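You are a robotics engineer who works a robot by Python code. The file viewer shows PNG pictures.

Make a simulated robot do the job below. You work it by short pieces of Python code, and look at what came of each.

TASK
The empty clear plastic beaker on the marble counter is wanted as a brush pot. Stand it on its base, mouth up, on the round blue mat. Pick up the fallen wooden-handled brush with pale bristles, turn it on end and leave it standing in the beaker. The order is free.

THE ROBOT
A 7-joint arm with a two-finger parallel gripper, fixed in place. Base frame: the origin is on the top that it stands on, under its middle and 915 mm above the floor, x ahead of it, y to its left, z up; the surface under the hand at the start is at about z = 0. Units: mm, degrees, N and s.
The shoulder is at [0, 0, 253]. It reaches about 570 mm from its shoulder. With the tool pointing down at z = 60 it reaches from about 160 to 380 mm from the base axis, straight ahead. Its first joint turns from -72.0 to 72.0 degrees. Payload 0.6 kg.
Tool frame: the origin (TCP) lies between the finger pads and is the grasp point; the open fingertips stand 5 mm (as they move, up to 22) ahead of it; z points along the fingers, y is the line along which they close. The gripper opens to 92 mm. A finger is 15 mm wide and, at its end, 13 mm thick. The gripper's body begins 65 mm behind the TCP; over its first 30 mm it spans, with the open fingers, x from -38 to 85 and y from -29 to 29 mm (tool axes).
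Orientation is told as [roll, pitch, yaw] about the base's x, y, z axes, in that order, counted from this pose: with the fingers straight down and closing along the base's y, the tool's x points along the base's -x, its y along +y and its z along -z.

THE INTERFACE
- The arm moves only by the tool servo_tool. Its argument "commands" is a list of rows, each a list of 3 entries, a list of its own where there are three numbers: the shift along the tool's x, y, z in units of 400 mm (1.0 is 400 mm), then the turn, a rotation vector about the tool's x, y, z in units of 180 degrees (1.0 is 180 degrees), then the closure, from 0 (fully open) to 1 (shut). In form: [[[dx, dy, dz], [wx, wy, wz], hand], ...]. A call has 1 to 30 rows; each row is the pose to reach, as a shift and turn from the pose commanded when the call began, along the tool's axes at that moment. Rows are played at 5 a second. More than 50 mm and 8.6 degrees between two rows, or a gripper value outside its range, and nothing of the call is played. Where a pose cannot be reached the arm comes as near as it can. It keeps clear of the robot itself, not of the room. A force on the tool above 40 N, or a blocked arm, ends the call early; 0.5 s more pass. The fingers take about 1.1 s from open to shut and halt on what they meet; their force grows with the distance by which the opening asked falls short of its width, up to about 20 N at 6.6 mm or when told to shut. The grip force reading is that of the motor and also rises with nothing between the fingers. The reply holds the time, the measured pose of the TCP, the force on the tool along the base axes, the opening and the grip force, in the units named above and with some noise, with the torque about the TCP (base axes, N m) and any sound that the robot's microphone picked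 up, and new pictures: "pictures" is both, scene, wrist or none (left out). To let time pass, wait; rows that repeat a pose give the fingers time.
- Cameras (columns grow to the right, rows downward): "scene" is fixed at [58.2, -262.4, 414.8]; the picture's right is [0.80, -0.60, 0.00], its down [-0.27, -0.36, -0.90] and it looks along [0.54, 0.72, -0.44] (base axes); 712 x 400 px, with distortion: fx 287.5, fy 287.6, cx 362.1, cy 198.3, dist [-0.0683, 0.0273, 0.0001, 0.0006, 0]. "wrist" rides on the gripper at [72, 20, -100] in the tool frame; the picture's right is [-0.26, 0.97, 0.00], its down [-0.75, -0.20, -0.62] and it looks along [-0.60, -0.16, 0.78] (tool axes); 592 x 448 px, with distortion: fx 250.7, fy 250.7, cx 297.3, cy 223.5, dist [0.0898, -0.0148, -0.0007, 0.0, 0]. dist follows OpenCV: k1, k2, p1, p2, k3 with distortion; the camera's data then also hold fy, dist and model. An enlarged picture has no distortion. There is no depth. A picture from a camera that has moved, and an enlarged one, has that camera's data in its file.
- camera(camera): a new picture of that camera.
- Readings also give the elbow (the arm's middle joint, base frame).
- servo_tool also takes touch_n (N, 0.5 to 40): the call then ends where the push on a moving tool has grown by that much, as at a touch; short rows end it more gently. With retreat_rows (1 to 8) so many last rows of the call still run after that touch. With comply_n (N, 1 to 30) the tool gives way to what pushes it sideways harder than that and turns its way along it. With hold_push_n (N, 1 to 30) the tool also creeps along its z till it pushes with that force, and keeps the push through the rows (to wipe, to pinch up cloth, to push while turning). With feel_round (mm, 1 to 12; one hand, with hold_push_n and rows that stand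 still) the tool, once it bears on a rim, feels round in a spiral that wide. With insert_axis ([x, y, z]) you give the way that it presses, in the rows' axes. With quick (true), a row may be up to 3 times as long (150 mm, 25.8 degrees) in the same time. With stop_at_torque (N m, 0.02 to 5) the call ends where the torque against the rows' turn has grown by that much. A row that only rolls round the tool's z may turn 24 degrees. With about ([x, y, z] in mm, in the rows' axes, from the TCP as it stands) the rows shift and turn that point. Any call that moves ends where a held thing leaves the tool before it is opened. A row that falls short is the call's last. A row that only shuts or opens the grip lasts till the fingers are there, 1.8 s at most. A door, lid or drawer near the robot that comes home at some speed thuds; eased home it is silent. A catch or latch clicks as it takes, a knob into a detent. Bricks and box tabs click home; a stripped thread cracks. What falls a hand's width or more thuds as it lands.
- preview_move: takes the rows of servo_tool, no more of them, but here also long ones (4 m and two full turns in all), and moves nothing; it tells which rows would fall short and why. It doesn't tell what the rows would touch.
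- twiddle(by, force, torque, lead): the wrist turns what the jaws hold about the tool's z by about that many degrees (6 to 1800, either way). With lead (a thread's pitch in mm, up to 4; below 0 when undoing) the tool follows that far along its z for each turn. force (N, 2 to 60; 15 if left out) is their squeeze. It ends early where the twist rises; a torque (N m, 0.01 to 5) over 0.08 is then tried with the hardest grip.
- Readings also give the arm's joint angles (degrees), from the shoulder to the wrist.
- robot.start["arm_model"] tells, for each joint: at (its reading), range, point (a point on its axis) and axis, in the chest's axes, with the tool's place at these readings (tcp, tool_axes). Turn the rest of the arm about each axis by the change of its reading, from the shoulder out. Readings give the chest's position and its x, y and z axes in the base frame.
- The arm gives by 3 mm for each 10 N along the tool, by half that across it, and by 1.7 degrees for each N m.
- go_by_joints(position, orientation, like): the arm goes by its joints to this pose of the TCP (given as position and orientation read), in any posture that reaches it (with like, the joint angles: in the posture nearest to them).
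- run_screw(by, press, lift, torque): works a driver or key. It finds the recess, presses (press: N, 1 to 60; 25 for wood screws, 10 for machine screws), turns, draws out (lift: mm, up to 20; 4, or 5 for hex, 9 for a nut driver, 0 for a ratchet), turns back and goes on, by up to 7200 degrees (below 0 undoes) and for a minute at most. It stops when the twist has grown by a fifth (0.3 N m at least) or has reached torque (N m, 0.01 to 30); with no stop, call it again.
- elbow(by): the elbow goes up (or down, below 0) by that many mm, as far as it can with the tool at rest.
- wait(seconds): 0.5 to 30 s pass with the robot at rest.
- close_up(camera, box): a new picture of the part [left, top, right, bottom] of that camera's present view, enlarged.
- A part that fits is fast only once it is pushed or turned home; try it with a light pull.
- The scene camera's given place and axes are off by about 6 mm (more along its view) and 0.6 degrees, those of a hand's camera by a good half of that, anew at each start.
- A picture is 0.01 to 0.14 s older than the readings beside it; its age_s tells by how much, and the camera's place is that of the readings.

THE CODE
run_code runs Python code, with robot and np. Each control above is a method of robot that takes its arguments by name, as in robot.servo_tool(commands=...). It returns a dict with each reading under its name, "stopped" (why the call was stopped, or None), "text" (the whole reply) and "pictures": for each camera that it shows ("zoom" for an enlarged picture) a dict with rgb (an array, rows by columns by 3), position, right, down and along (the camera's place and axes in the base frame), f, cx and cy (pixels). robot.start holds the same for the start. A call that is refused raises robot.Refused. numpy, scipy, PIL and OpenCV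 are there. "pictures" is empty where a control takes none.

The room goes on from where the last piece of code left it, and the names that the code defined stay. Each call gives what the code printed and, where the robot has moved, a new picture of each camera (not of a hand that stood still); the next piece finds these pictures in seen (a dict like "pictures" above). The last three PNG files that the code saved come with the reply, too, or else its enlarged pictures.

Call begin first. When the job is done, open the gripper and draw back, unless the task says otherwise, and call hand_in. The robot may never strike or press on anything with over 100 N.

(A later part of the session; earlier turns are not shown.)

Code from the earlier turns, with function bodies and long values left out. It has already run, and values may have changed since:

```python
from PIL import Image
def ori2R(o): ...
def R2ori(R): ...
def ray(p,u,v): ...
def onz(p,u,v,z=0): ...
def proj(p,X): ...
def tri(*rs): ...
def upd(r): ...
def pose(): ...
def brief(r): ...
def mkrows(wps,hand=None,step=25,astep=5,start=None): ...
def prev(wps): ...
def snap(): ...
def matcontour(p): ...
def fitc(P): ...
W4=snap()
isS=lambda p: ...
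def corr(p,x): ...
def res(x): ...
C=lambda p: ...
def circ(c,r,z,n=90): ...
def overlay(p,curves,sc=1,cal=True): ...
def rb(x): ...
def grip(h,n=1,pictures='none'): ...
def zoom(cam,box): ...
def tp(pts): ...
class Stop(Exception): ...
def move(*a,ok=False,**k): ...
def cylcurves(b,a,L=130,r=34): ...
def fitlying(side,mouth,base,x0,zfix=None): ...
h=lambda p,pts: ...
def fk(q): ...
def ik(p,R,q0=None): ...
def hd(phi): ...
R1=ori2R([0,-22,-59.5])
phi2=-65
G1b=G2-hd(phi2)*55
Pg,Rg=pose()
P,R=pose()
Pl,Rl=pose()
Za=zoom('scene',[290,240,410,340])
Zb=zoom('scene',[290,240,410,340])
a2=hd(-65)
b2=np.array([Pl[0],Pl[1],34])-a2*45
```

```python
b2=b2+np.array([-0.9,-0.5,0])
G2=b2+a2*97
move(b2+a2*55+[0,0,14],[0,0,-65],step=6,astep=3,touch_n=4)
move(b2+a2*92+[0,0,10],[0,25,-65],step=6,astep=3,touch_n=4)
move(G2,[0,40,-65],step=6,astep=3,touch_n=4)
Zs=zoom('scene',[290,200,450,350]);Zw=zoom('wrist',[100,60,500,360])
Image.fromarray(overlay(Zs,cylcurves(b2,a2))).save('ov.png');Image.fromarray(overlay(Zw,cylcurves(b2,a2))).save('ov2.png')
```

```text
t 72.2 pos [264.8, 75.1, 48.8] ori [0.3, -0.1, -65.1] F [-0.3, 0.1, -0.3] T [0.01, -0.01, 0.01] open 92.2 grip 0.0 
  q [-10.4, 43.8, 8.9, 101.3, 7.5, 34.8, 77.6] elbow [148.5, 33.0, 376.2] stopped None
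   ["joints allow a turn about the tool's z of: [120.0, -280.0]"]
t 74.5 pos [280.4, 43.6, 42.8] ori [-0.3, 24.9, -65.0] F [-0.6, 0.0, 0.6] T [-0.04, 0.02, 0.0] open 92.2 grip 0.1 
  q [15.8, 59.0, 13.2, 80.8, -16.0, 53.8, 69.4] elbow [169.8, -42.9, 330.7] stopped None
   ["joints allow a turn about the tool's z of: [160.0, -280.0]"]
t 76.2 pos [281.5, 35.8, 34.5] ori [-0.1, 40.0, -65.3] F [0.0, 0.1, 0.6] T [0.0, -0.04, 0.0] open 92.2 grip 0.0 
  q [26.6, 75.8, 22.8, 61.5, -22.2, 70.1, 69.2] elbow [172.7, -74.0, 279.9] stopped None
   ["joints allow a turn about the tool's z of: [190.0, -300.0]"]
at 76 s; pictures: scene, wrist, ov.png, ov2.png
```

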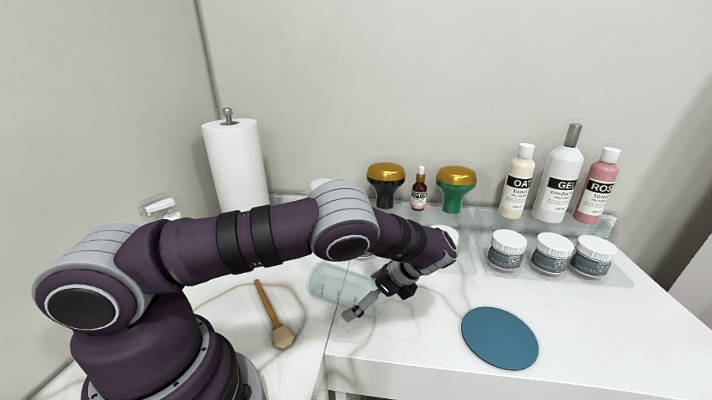

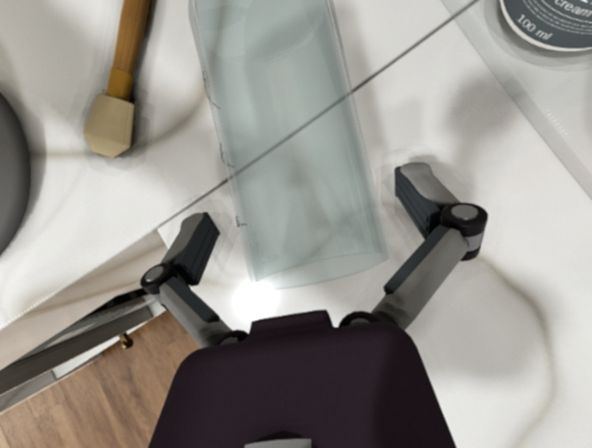

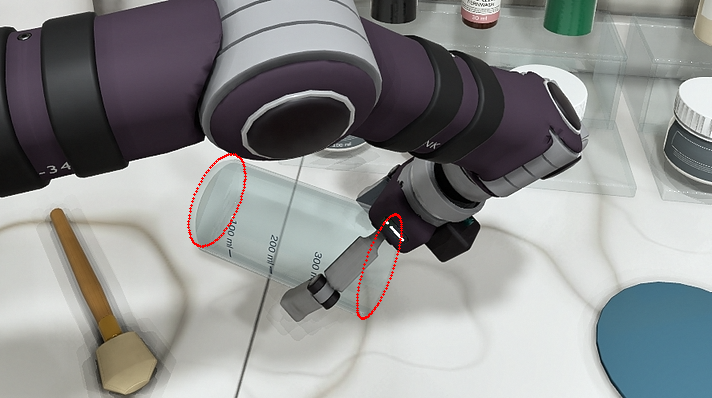

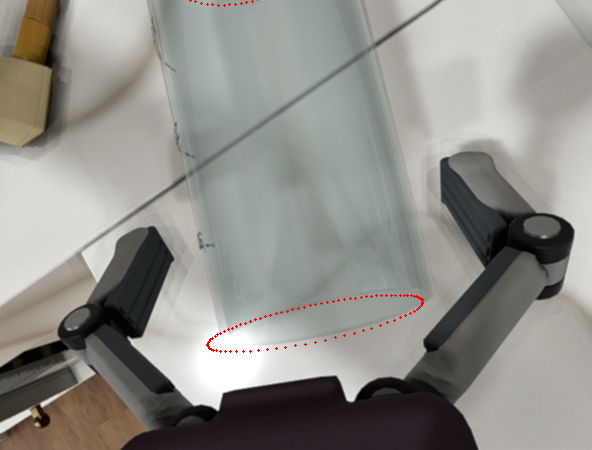

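```python
P,R=pose()
move(P+R[:,1]*3.0,R,step=2)
for w in (77,70,59): grip(1-w/92,3)
Pg,Rg=pose();print(Pg,R2ori(Rg))
wps=[]
for th in range(0,91,15):
    s=th/90
    z=97*np.sin(np.radians(th))+34*np.cos(np.radians(th))+16
    wps.append((np.array([Pg[0]+(335-Pg[0])*s,Pg[1]+(-10-Pg[1])*s,z]),ori2R([0,40-th,-65+45*s])))
q=None
for p,R in wps:
    q,e=ik(np.array(p,float),R,q);print(np.array(p),R2ori(R),q,round(e,1),fk(q)[2][[3,5]].ravel())
prev(wps);
```

```text
t 77.0 pos [284.5, 37.8, 33.8] ori [-0.1, 40.0, -65.2] F [0.2, -0.2, 0.5] T [0.0, 0.01, -0.01] open 92.2 grip 0.0 
  q [26.1, 76.9, 23.4, 59.3, -21.8, 71.1, 69.4] elbow [174.0, -72.7, 274.7] stopped None
   ["joints allow a turn about the tool's z of: [190.0, -290.0]"]
hand 0.1630434782608695 open 76.7 grip 0.0 [284.5, 37.8, 33.7] [-0.5, 0.4, -0.4] None
hand 0.23913043478260865 open 70.1 grip 0.0 [284.5, 37.8, 33.7] [0.4, -0.5, -0.2] None
hand 0.3586956521739131 open 65.5 grip 19.7 [284.5, 37.7, 33.9] [-0.2, -0.2, 0.6] None
[284.5  37.7  33.9] [ -0.1  40.  -65.2]
[284.5  37.7  50. ] [ -0.  40. -65.] [ 26.9  73.6  24.6  61.5 -21.9  72.2  70.6] 0.0 [172.  -76.6 286.8 334.5 -69.5 191. ]
[292.9  29.8  73.9] [ -0.   25.  -57.5] [ 16.4  59.1  13.9  69.1 -18.9  67.9  66.6] 0.0 [168.7 -44.1 331.6 334.7 -35.8 240.7]
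[301.3  21.8  93.9] [ -0.  10. -50.] [  3.4  47.1   1.8  78.2 -12.5  60.8  58.5] 0.0 [154.4  -8.6 365.7 321.9  -2.7 275.1]
[309.8  13.9 108.6] [  0.   -5.  -42.5] [-9.8 38.  -7.5 89.6 -1.5 49.2 47.7] 0.0 [133.1  20.1 388.9 297.9  24.7 291.9]
[318.2   5.9 117. ] [  0. -20. -35.] [-19.6  31.6 -11.5 102.7   9.6  31.7  39.5] 0.0 [113.2  35.5 403.1 266.6  42.  289.9]
[326.6  -2.1 118.5] [ -0.  -35.  -27.5] [-25.3  29.3 -12.5 116.3  17.2   8.   36.7] 0.0 [103.6  43.4 407.9 233.   46.7 269.2]
[335. -10. 113.] [ -0. -50. -20.] [-27.9  34.7 -13.5 127.7  23.3 -21.2  40.2] 0.0 [114.   54.3 396.7 202.5  38.2 231.3]
every row is in reach
at 81 s; pictures: scene, wrist
```

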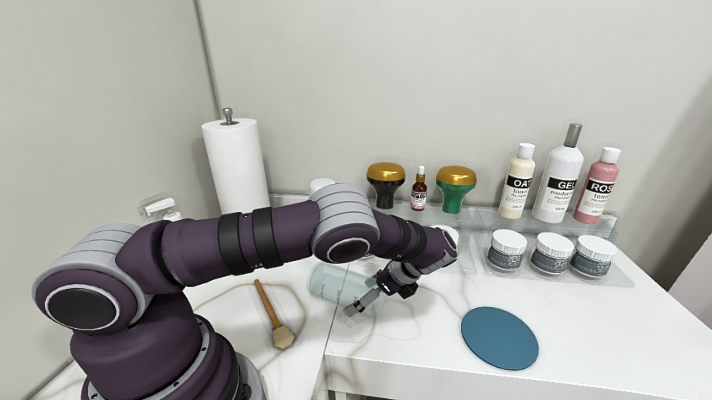

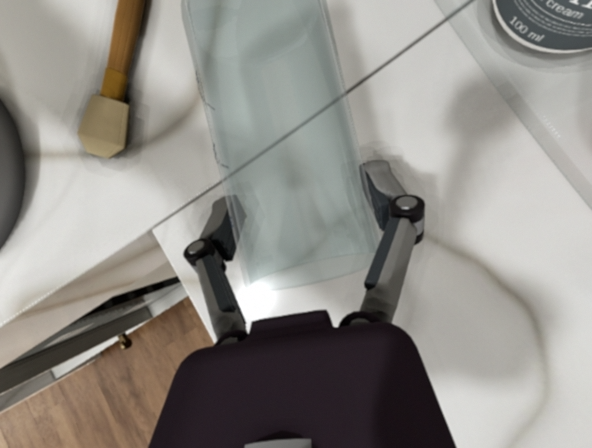

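```python
move(*wps[0],step=5)
for p,R in wps[1:]:
    move(p,R,step=8,astep=3.5)
P,R=pose()
# beaker in the tool frame
aT=Rg.T@a2; bT=-aT*97
Zs=zoom('scene',[330,200,490,350])
Image.fromarray(overlay(Zs,cylcurves(P+R@bT,R@aT),2)).save('ov.png');print(R@aT*100)
```

```text
t 81.7 pos [284.6, 37.0, 50.5] ori [-0.1, 39.9, -65.2] F [0.2, 1.0, -0.9] T [-0.03, -0.03, 0.01] open 65.5 grip 19.3 
  q [27.0, 73.4, 24.7, 61.7, -21.7, 72.2, 70.6] elbow [173.9, -77.1, 285.8] stopped None
   ["joints allow a turn about the tool's z of: [190.0, -300.0]"]
t 83.2 pos [293.7, 29.6, 74.9] ori [0.3, 25.3, -57.6] F [-0.2, 1.1, 0.3] T [-0.07, -0.02, -0.03] open 65.5 grip 19.4 
  q [16.7, 59.1, 14.0, 69.3, -19.4, 67.7, 67.0] elbow [168.2, -46.1, 331.9] stopped None
   ["joints allow a turn about the tool's z of: [180.0, -290.0]"]
t 84.8 pos [300.9, 22.4, 93.4] ori [-0.1, 9.8, -49.7] F [0.9, 0.0, -0.7] T [-0.03, -0.01, 0.02] open 65.5 grip 19.2 
  q [2.5, 46.6, 0.5, 79.3, -13.7, 60.0, 59.2] elbow [153.1, -8.3, 368.6] stopped None
   ["joints allow a turn about the tool's z of: [170.0, -270.0]"]
t 86.3 pos [307.8, 13.7, 110.2] ori [-0.2, -5.0, -42.8] F [0.1, 0.5, -0.3] T [-0.03, 0.01, 0.0] open 65.5 grip 19.4 
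  q [-11.5, 38.0, -10.6, 89.6, -4.4, 49.6, 49.5] elbow [134.5, 22.7, 388.0] stopped None
   ["joints allow a turn about the tool's z of: [170.0, -260.0]"]
t 87.8 pos [318.9, 6.0, 114.7] ori [0.4, -19.7, -35.0] F [-0.1, 0.4, -0.8] T [0.0, 0.0, 0.0] open 65.5 grip 19.4 
  q [-22.2, 32.3, -16.2, 102.5, 5.7, 31.6, 40.9] elbow [114.4, 39.3, 404.8] stopped None
   ["joints allow a turn about the tool's z of: [140.0, -240.0]"]
t 89.2 pos [326.4, -0.8, 119.7] ori [-0.4, -35.1, -27.1] F [1.4, 0.6, -1.9] T [0.0, 0.01, 0.01] open 65.5 grip 19.2 
  q [-31.6, 30.0, -20.8, 116.4, 13.2, 8.6, 37.9] elbow [101.9, 52.4, 408.5] stopped None
   ["joints allow a turn about the tool's z of: [140.0, -220.0]"]
t 90.8 pos [336.3, -11.2, 112.8] ori [0.3, -50.3, -20.2] F [-0.4, 1.0, -1.1] T [0.0, -0.01, 0.01] open 65.5 grip 19.8 
  q [-33.5, 36.2, -21.3, 128.1, 19.1, -22.0, 41.5] elbow [110.7, 61.2, 391.3] stopped None
   ["joints allow a turn about the tool's z of: [130.0, -220.0]"]
[ -0.5   0.1 100. ]
at 91 s; pictures: scene, wrist, ov.png
```

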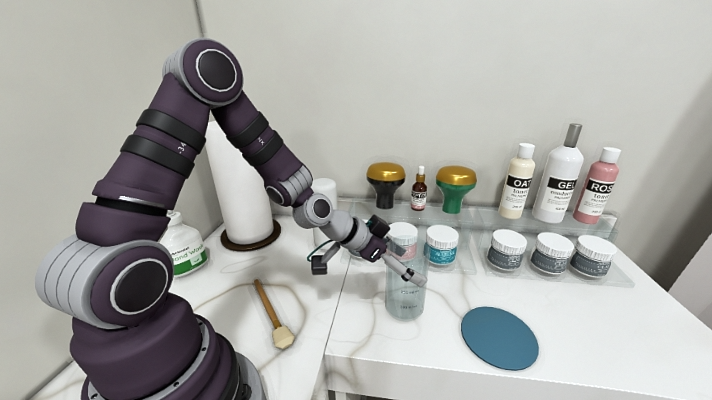

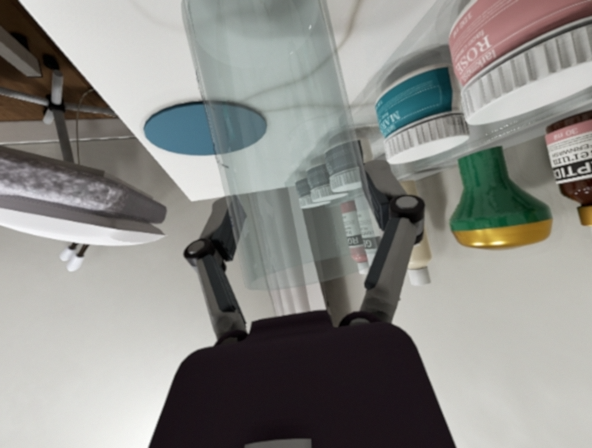

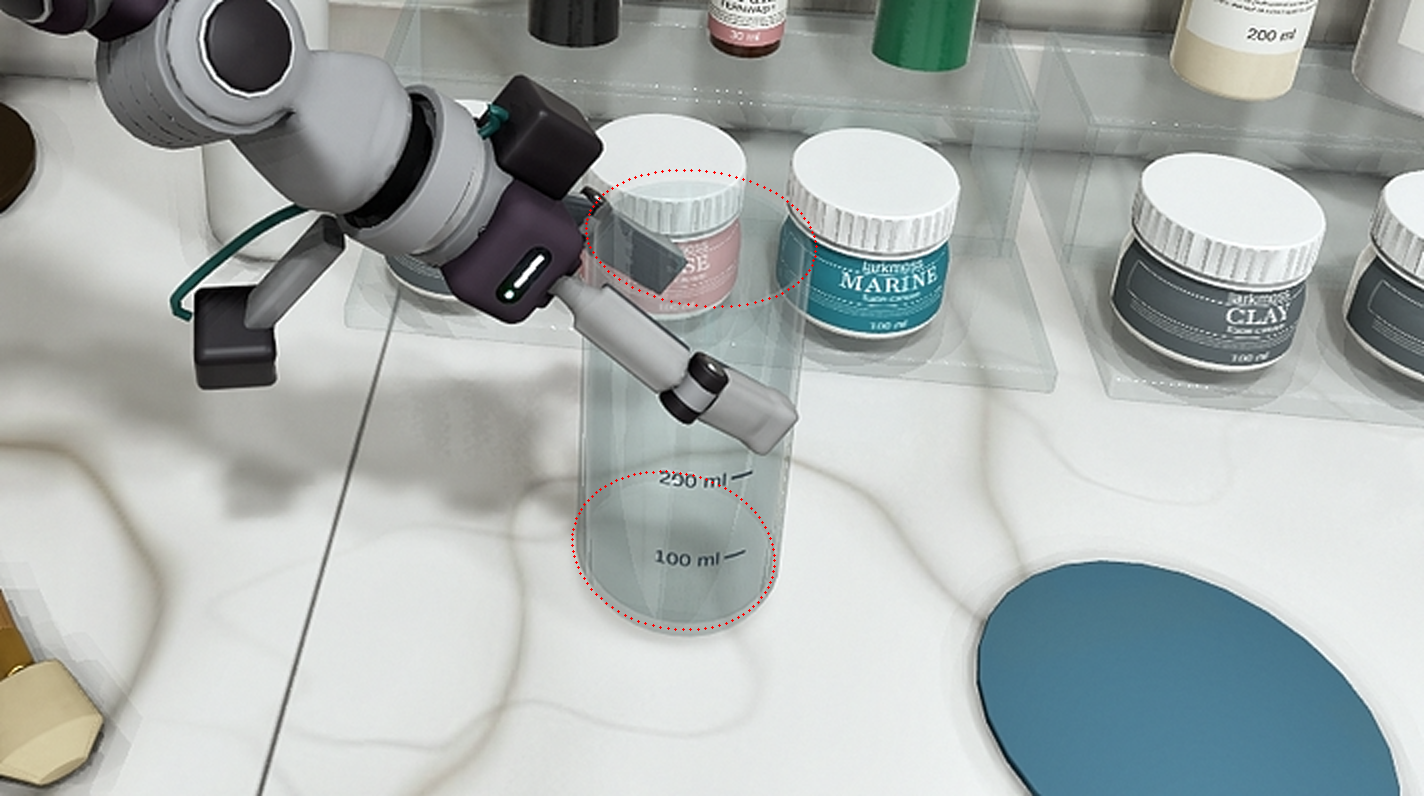

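```python
move([380,-78,114],[0,-48.5,-20],step=10,astep=2)
move([424.5,-145,114],[0,-48.5,-20],step=10,astep=2)
P,R=pose()
Zs=zoom('scene',[440,235,570,380])
Image.fromarray(overlay(Zs,cylcurves(P-[0,0,99],[0,0,1])+[circ([425,-145],59,3)],2)).save('ov.png')
```

```text
t 92.9 pos [377.8, -79.3, 114.0] ori [0.3, -48.4, -20.2] F [-0.4, -0.5, -0.5] T [0.0, 0.0, 0.01] open 65.5 grip 19.5 
  q [-14.2, 41.5, -26.8, 111.5, -2.1, -16.6, 21.3] elbow [140.3, 25.5, 381.7] stopped None
   ["joints allow a turn about the tool's z of: [160.0, -240.0]"]
t 95.1 pos [424.4, -143.2, 112.3] ori [-0.3, -48.2, -19.8] F [0.2, 0.2, -1.5] T [-0.01, -0.04, 0.02] open 65.5 grip 19.2 
  q [1.9, 54.3, -28.2, 83.8, -14.2, -4.7, 16.3] elbow [167.7, -16.2, 348.9] stopped None
   ["joints allow a turn about the tool's z of: [270.0, -270.0]"]
at 95 s; pictures: scene, wrist, ov.png
```

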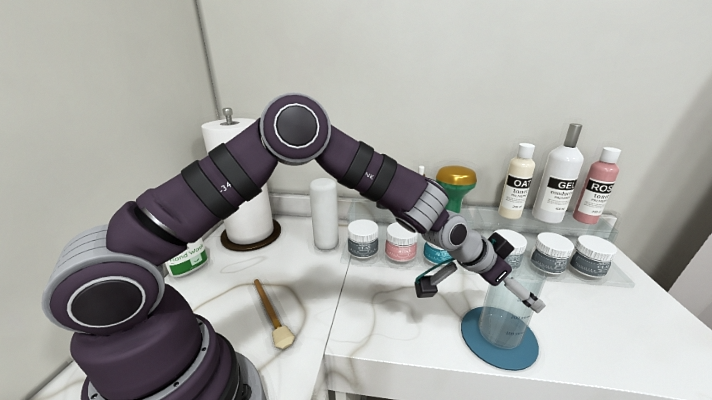

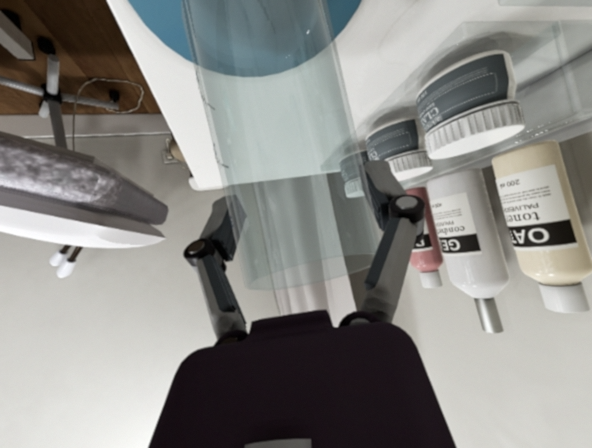

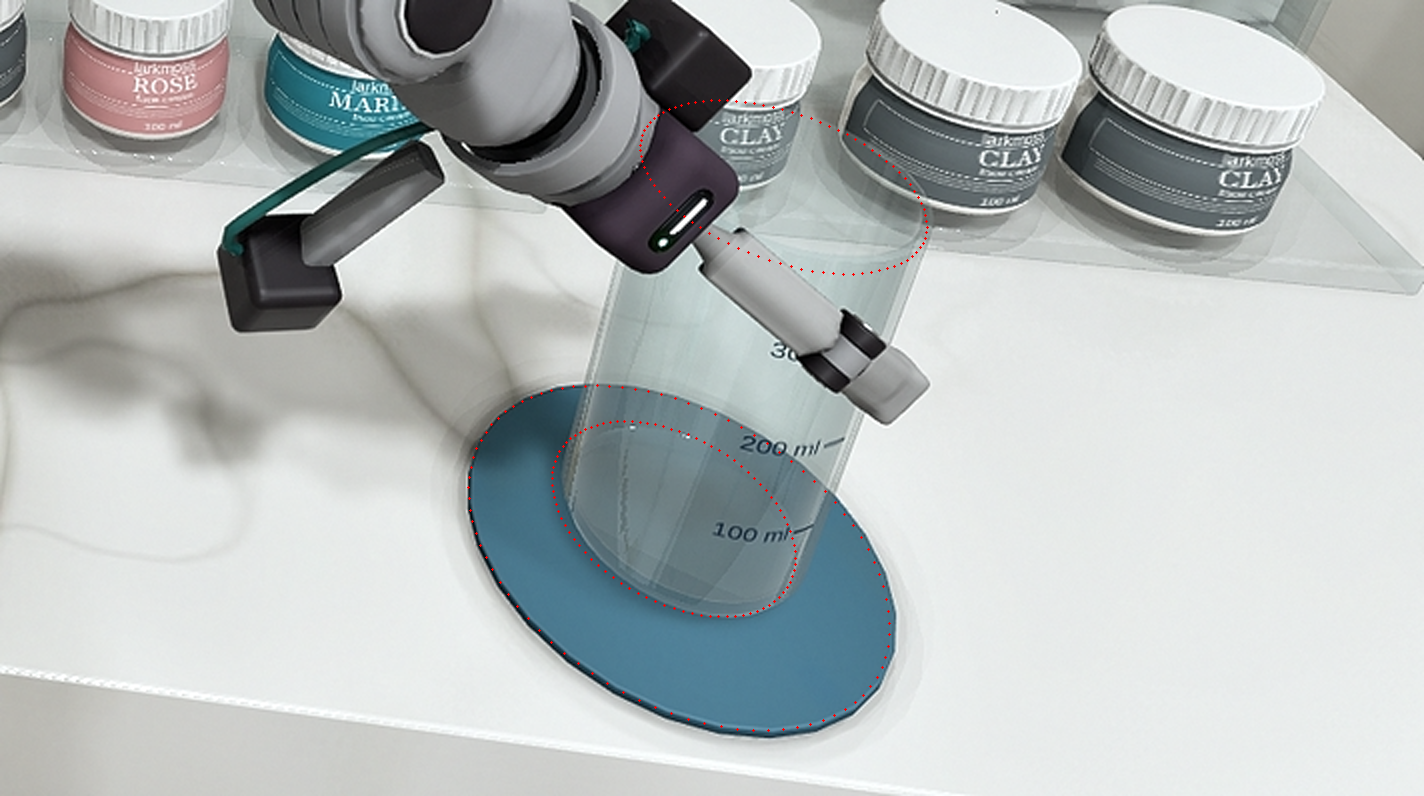

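```python
r=move([423.5,-145,97],[0,-48.3,-20],step=1.5,touch_n=2.5,ok=True)
brief(upd(robot.wait(seconds=0.7)))
Zs=zoom('scene',[440,235,570,380])
```

```text
t 97.4 pos [426.0, -145.3, 104.2] ori [-0.3, -48.2, -19.8] F [0.2, -0.5, -0.2] T [0.0, -0.03, -0.02] open 65.5 grip 19.7 
  q [2.3, 56.2, -27.7, 82.9, -13.8, -5.9, 16.6] elbow [172.1, -17.6, 341.9] stopped stopped in row 9: the force on the tool changed by as much as was asked; the commanded pose now lies on the row's line, as far along as the tool got
   ["joints allow a turn about the tool's z of: [270.0, -270.0]", "stopped in row 9: the force on the tool changed by as much as was asked; the commanded pose now lies on the row's line, as far along as the tool got"]
t 98.1 pos [426.0, -145.3, 104.2] ori [-0.3, -48.2, -19.8] F [-0.2, 0.0, 0.3] T [-0.02, -0.01, 0.03] open 65.5 grip 19.2 
  q [2.3, 56.2, -27.7, 82.9, -13.8, -5.9, 16.6] elbow [172.1, -17.6, 341.9] stopped None
   ['mean force: [-0.1, 0.06, 0.24]']
at 98 s; pictures: scene, wrist, 127_zoom.png
```

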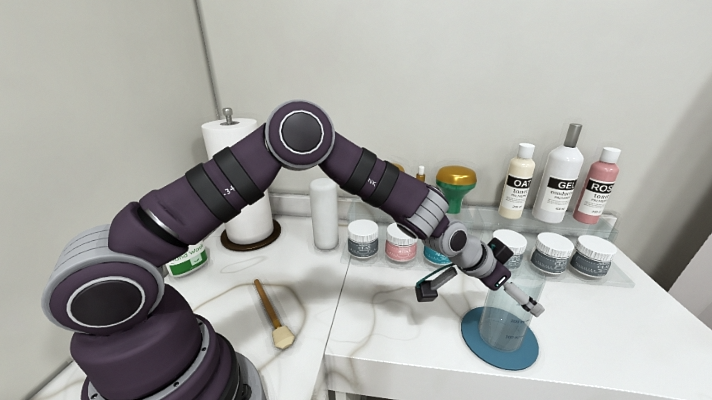

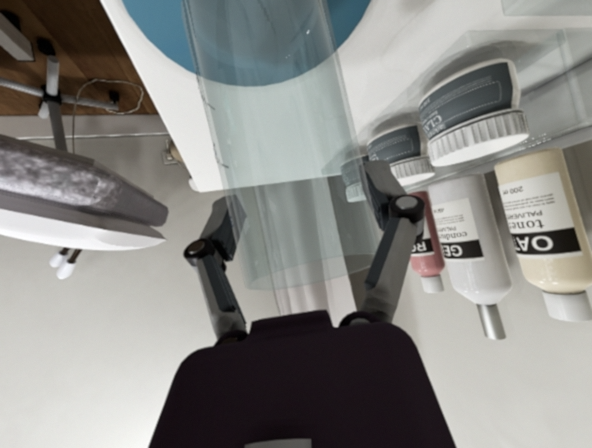

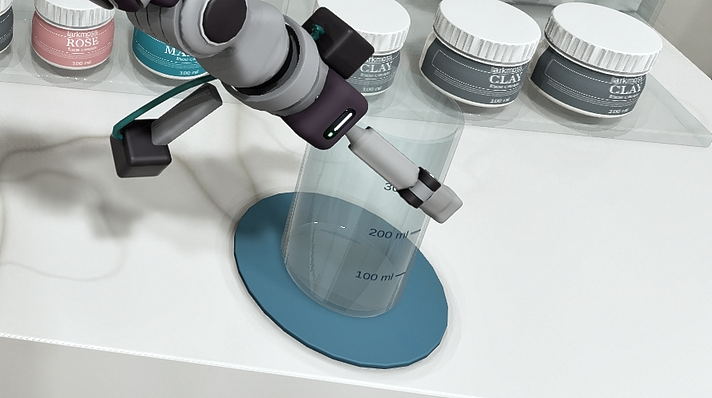

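```python
for w in (66,72,80,92): grip(1-w/92,3)
P,R=pose()
move(P-R[:,2]*40,R,step=8,touch_n=4)
move(P-R[:,2]*80+[0,0,15],R,step=12)
move([345,-110,215],[0,-15,-20],step=15,astep=4)
ZsB=zoom('scene',[440,235,570,380]);ZwB=zoom('wrist',[180,40,420,260])
Bc=np.array([425.5,-145,4.])
Image.fromarray(overlay(ZsB,cylcurves(Bc,[0,0,1]),2)).save('ov.png');Image.fromarray(overlay(ZwB,cylcurves(Bc,[0,0,1]),2)).save('ov2.png')
```

```text
hand 0.28260869565217395 open 65.9 grip 0.4 [425.9, -145.4, 104.3] [-0.3, -1.0, 1.4] None
hand 0.21739130434782605 open 72.0 grip 0.0 [425.9, -145.4, 104.2] [-0.5, -0.3, 0.8] None
hand 0.13043478260869568 open 80.0 grip 0.1 [425.9, -145.4, 104.2] [0.1, -0.4, -0.2] None
hand 0.0 open 91.9 grip 0.0 [425.9, -145.4, 104.2] [0.3, 0.6, -1.0] None
t 104.9 pos [397.8, -134.7, 129.8] ori [-0.4, -48.2, -19.7] F [0.2, -0.1, -0.3] T [0.02, -0.02, 0.01] open 91.9 grip 0.2 
  q [-1.9, 44.2, -29.8, 98.4, -13.7, -8.4, 12.9] elbow [146.3, -1.2, 377.8] stopped None
   ["joints allow a turn about the tool's z of: [180.0, -240.0]"]
t 106.4 pos [369.1, -125.1, 172.4] ori [-0.4, -48.2, -19.6] F [0.3, 0.2, 1.1] T [-0.01, 0.03, -0.01] open 91.9 grip 0.0 
  q [-6.3, 29.1, -32.6, 109.4, -12.1, -4.1, 8.5] elbow [110.3, 0.7, 409.9] stopped None
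   ["joints allow a turn about the tool's z of: [170.0, -210.0]"]
t 108.6 pos [344.7, -110.3, 216.0] ori [0.3, -15.2, -20.3] F [0.5, 0.0, -0.7] T [0.02, -0.01, 0.0] open 91.9 grip 0.1 
  q [11.8, 35.0, -17.6, 62.6, -28.9, 65.5, 23.5] elbow [123.7, -32.6, 394.4] stopped None
   ["joints allow a turn about the tool's z of: [240.0, -250.0]"]
at 109 s; pictures: scene, wrist, ov.png, ov2.png
```

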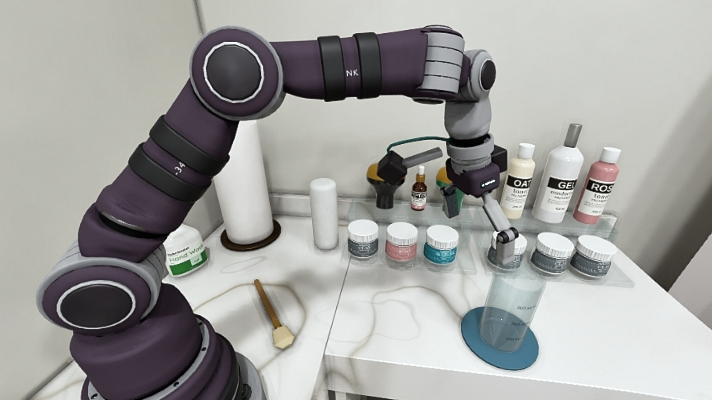

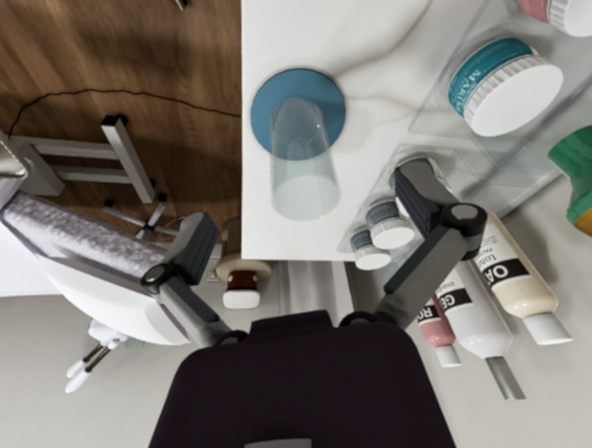

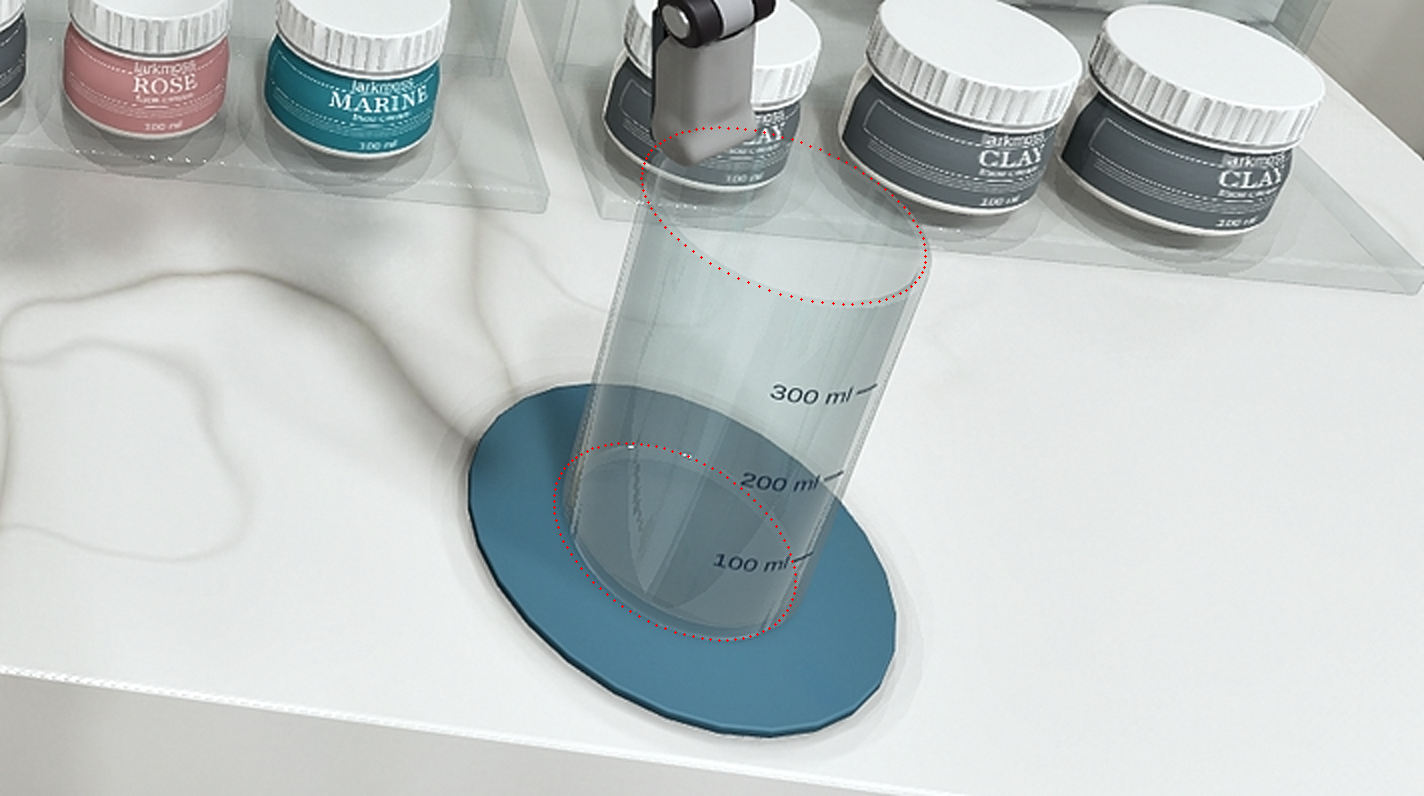

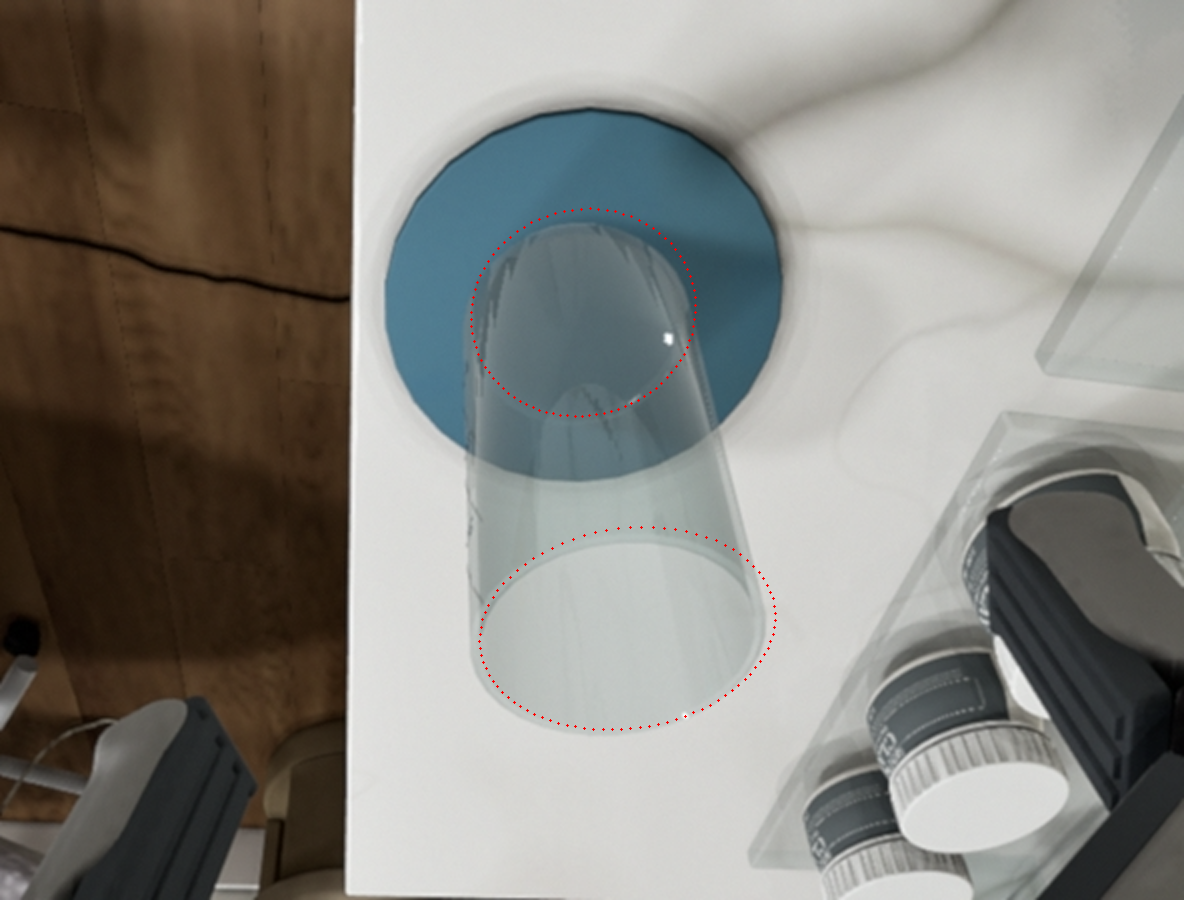

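```python
phb=-93.4
def brushpose(t,y=100,zc=1.0,roll=0):
    R=ori2R([0,t,phb])
    tipc=np.array([142.3+(y-98.5)*0.059,y,zc+7.5*np.sin(np.radians(abs(t)))])
    return tipc-R[:,2]*21,R
for t in (0,15,30,40):
    p,R=brushpose(t)
    q,e=ik(p,R,[0,40,0,130,0,20,90]);print(t,p,q,round(e,1),fk(q)[2][[3,5]].ravel())
    prev([([250,20,200],[0,0,-50]),([190,100,130],[0,0,phb]),(p+[20,0,60],R),(p+[0,0,30],R),(p,R)])
```

```text
0 [142.4 100.   22. ] [-23.   37.4  15.2 137.4   9.2   6.1 127.5] 0.0 [120.   57.2 390.6 142.4 100.  206. ]
every row is in reach
15 [142.1  94.6  23.2] [ -5.9  37.8  10.1 145.5  -8.3  -7.2 106.3] 0.0 [132.9  17.6 389.5 139.2  47.  201. ]
would fall short: row 6 (row 6: joint 4 at its end (1 is at the shoulder); short by 7.0 mm and 0.0 degrees; another posture of the arm reaches the last pose)
30 [141.8  89.5  22.9] [ 15.7  47.1   5.8 146.3 -25.7  -7.7  77. ] 0.0 [149.3 -39.7 365.9 136.3  -2.3 182.3]
would fall short: row 6 (row 6: joint 4 at its end (1 is at the shoulder); short by 23.0 mm and 0.0 degrees; another posture of the arm reaches the last pose)
40 [141.6  86.5  21.9] [ 28.1  55.7   3.7 142.4 -33.5  -0.6  62.1] 0.0 [150.3 -78.7 341.5 134.6 -31.5 162.9]
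every row is in reach
at 109 s; pictures: scene, wrist
```

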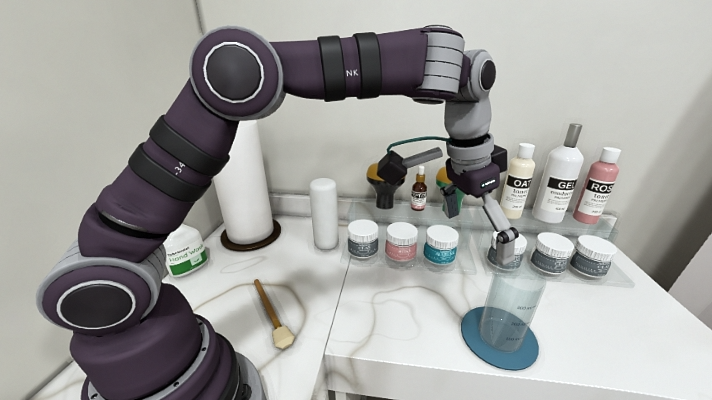

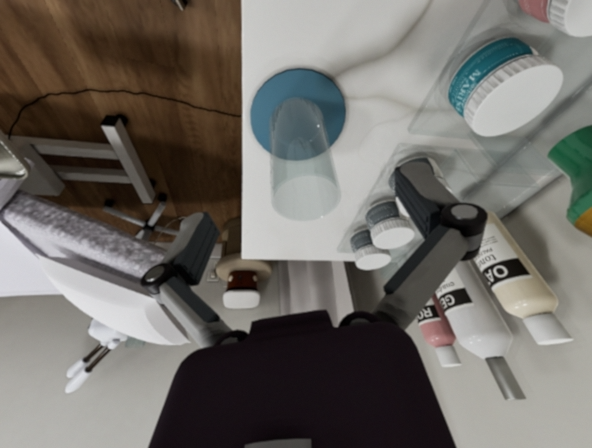

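```python
print('base foot',[np.hypot(*onz(C(W4),u,v,0)[:2]).round() for u,v in [(380,22),(430,30),(480,20)]])
pB,RBr=brushpose(40)
move([270,0,200],[0,0,-45],step=20)
grip(1-28/92,3)
move([230,75,130],[0,20,-85],step=15,astep=4)
move([190,86,75],RBr,step=12,astep=4)
move(pB+[12,0,32],RBr,step=8,touch_n=5)
Zw=zoom('wrist',[200,20,400,260]);Zs=zoom('scene',[220,260,340,370])
axis=np.linspace([149.3,217,5],[141,80,6],30)
Image.fromarray(overlay(Zw,[axis],2)).save('ov.png');Image.fromarray(overlay(Zs,[axis],1)).save('ov2.png')
```

```text
base foot [np.float64(92.0), np.float64(95.0), np.float64(103.0)]
t 110.6 pos [270.0, -1.1, 201.1] ori [-0.1, -0.3, -45.1] F [-1.0, 0.3, -0.1] T [-0.02, -0.03, 0.01] open 91.9 grip 0.0 
  q [-8.5, 19.2, -13.3, 90.1, -12.3, 70.6, 52.5] elbow [81.8, 8.7, 423.7] stopped None
   ["joints allow a turn about the tool's z of: [170.0, -270.0]"]
hand 0.6956521739130435 open 27.6 grip 0.1 [270.0, -1.5, 201.0] [0.2, 0.5, -0.1] None
t 115.2 pos [231.0, 76.7, 127.6] ori [-0.1, 20.1, -84.9] F [0.8, 0.6, -0.1] T [0.02, 0.0, 0.02] open 27.6 grip 0.0 
  q [6.4, 22.2, 5.9, 114.8, -24.5, 42.7, 100.9] elbow [91.8, -8.3, 417.6] stopped None
   ["joints allow a turn about the tool's z of: [70.0, -280.0]"]
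t 116.8 pos [188.7, 86.3, 75.3] ori [0.1, 39.9, -93.4] F [-0.2, 0.1, -0.2] T [0.01, 0.05, -0.03] open 27.6 grip 0.0 
  q [18.1, 37.1, -1.8, 134.5, -41.1, 16.5, 83.0] elbow [124.8, -39.8, 390.2] stopped None
   ["joints allow a turn about the tool's z of: [90.0, -250.0]"]
t 118.9 pos [153.9, 87.7, 56.0] ori [-0.3, 39.9, -93.6] F [-0.1, -0.9, 0.3] T [0.01, -0.01, 0.0] open 27.6 grip 0.0 
  q [20.0, 42.4, -3.9, 143.9, -40.2, 7.7, 70.9] elbow [137.4, -51.4, 376.7] stopped None
   ["joints allow a turn about the tool's z of: [100.0, -90.0]"]
at 119 s; pictures: scene, wrist, ov.png, ov2.png
```

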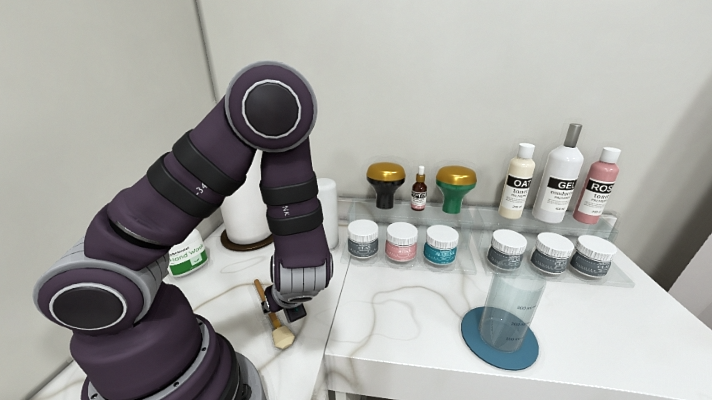

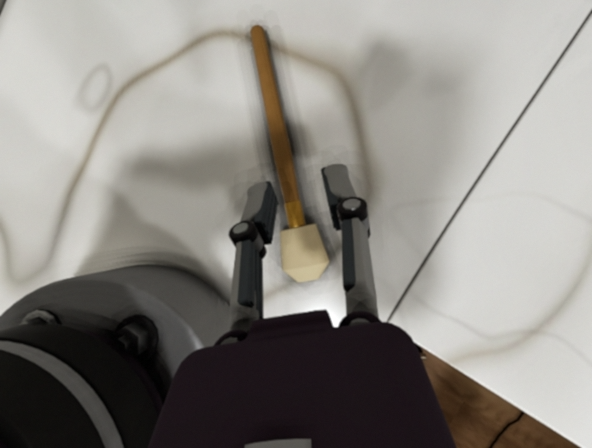

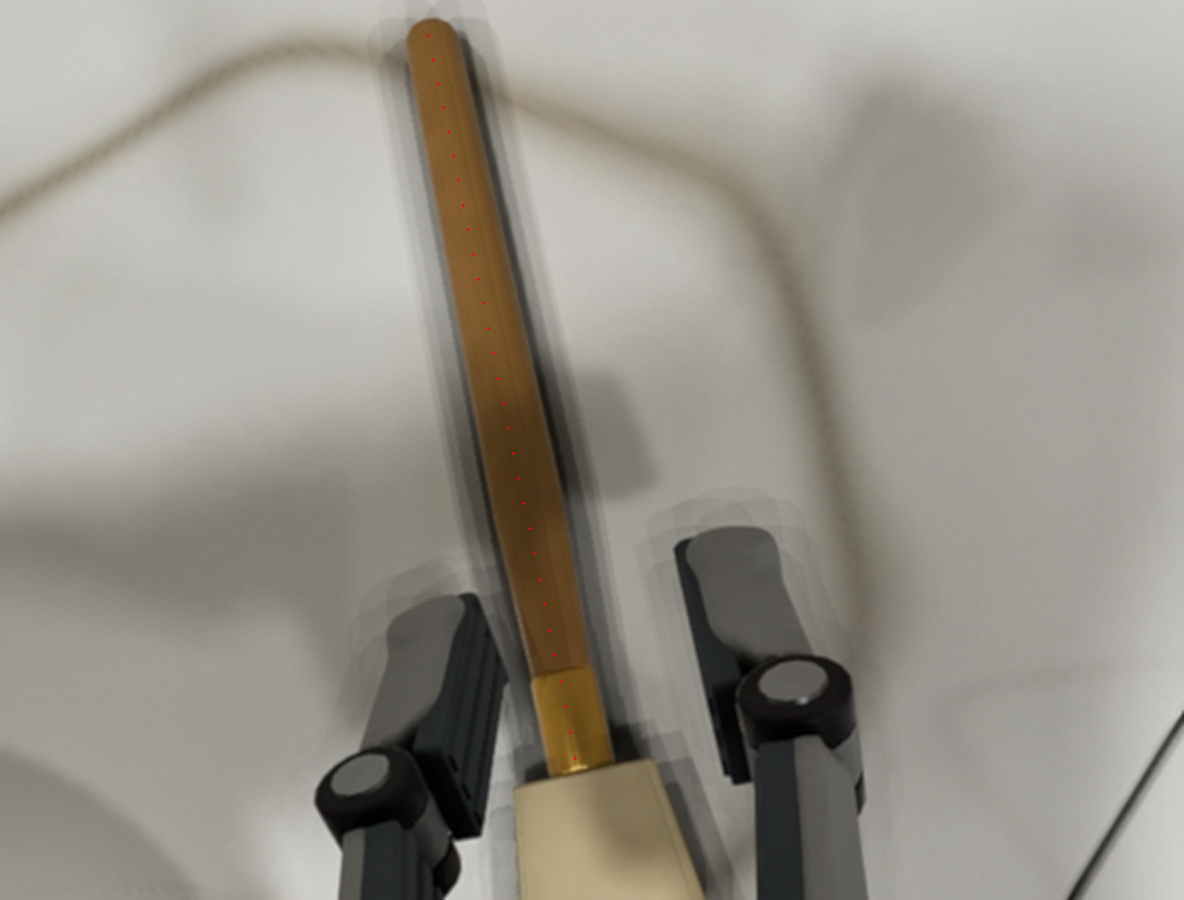

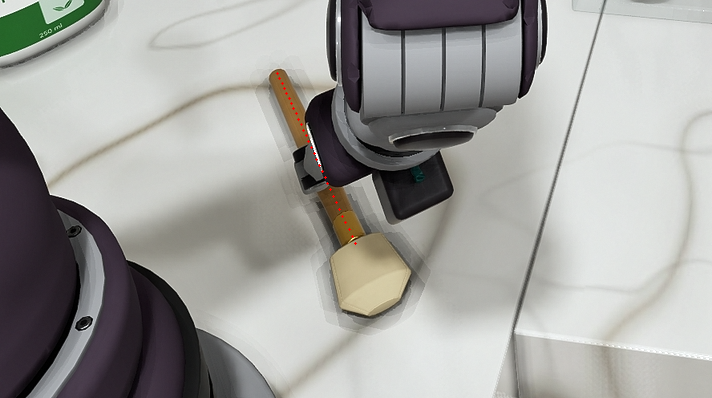

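```python
pB,RBr=brushpose(40,y=101)
move(pB+[0,0,12],RBr,step=4,touch_n=4)
Zw=zoom('wrist',[220,100,400,300])
Image.fromarray(overlay(Zw,[axis,tp([[x,0,21] for x in (-7.5,0,7.5)])],2)).save('ov.png')
print(pB)
```

```text
t 120.9 pos [141.1, 87.0, 31.7] ori [0.0, 40.4, -93.4] F [0.5, 0.2, 0.0] T [0.0, 0.0, 0.0] open 27.6 grip 0.0 
  q [21.7, 52.0, -4.5, 144.4, -40.6, 1.2, 62.8] elbow [148.0, -59.9, 353.6] stopped None
   ["joints allow a turn about the tool's z of: [110.0, -80.0]"]
[141.6  87.5  21.9]
at 121 s; pictures: scene, wrist, ov.png
```

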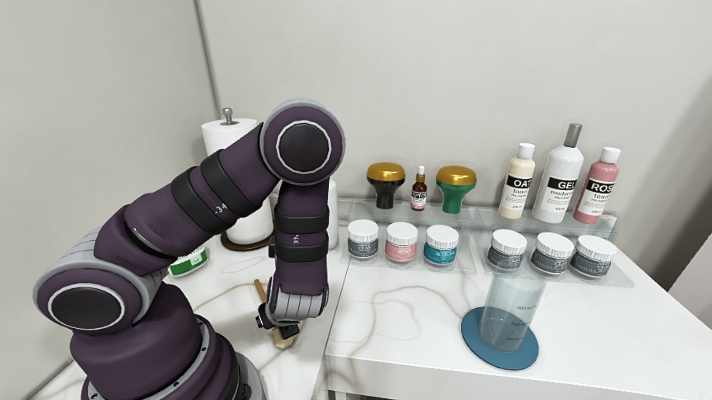

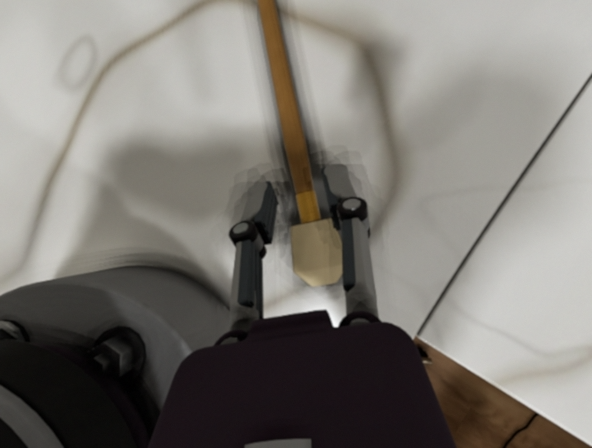

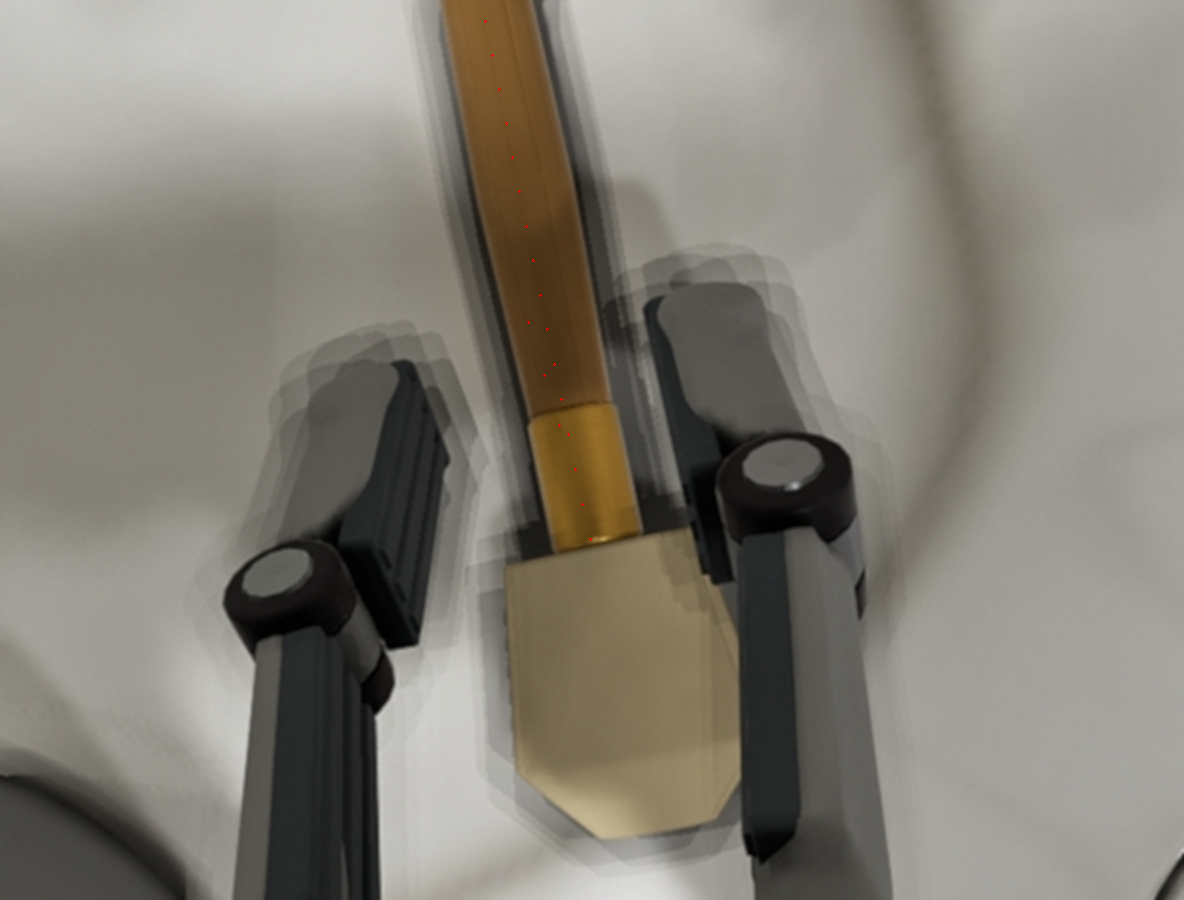

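```python
r=move(pB+[0.8,0,-4],RBr,step=1.2,touch_n=2.5,ok=True)
Zw=zoom('wrist',[220,100,400,300])
Image.fromarray(overlay(Zw,[axis,tp([[x,0,21] for x in (-7.5,0,7.5)])],2)).save('ov.png')
```

```text
t 123.9 pos [142.8, 86.6, 22.5] ori [0.2, 39.7, -93.4] F [-1.0, -0.2, 1.1] T [-0.03, 0.02, 0.0] open 27.6 grip 0.1 
  q [20.9, 55.7, -3.8, 142.3, -40.1, -1.3, 62.9] elbow [158.5, -60.5, 340.6] stopped stopped in row 12: the force on the tool changed by as much as was asked; the commanded pose now lies on the row's line, as far along as the tool got
   ["joints allow a turn about the tool's z of: [110.0, -70.0]", "stopped in row 12: the force on the tool changed by as much as was asked; the commanded pose now lies on the row's line, as far along as the tool got"]
at 124 s; pictures: scene, wrist, ov.png
```

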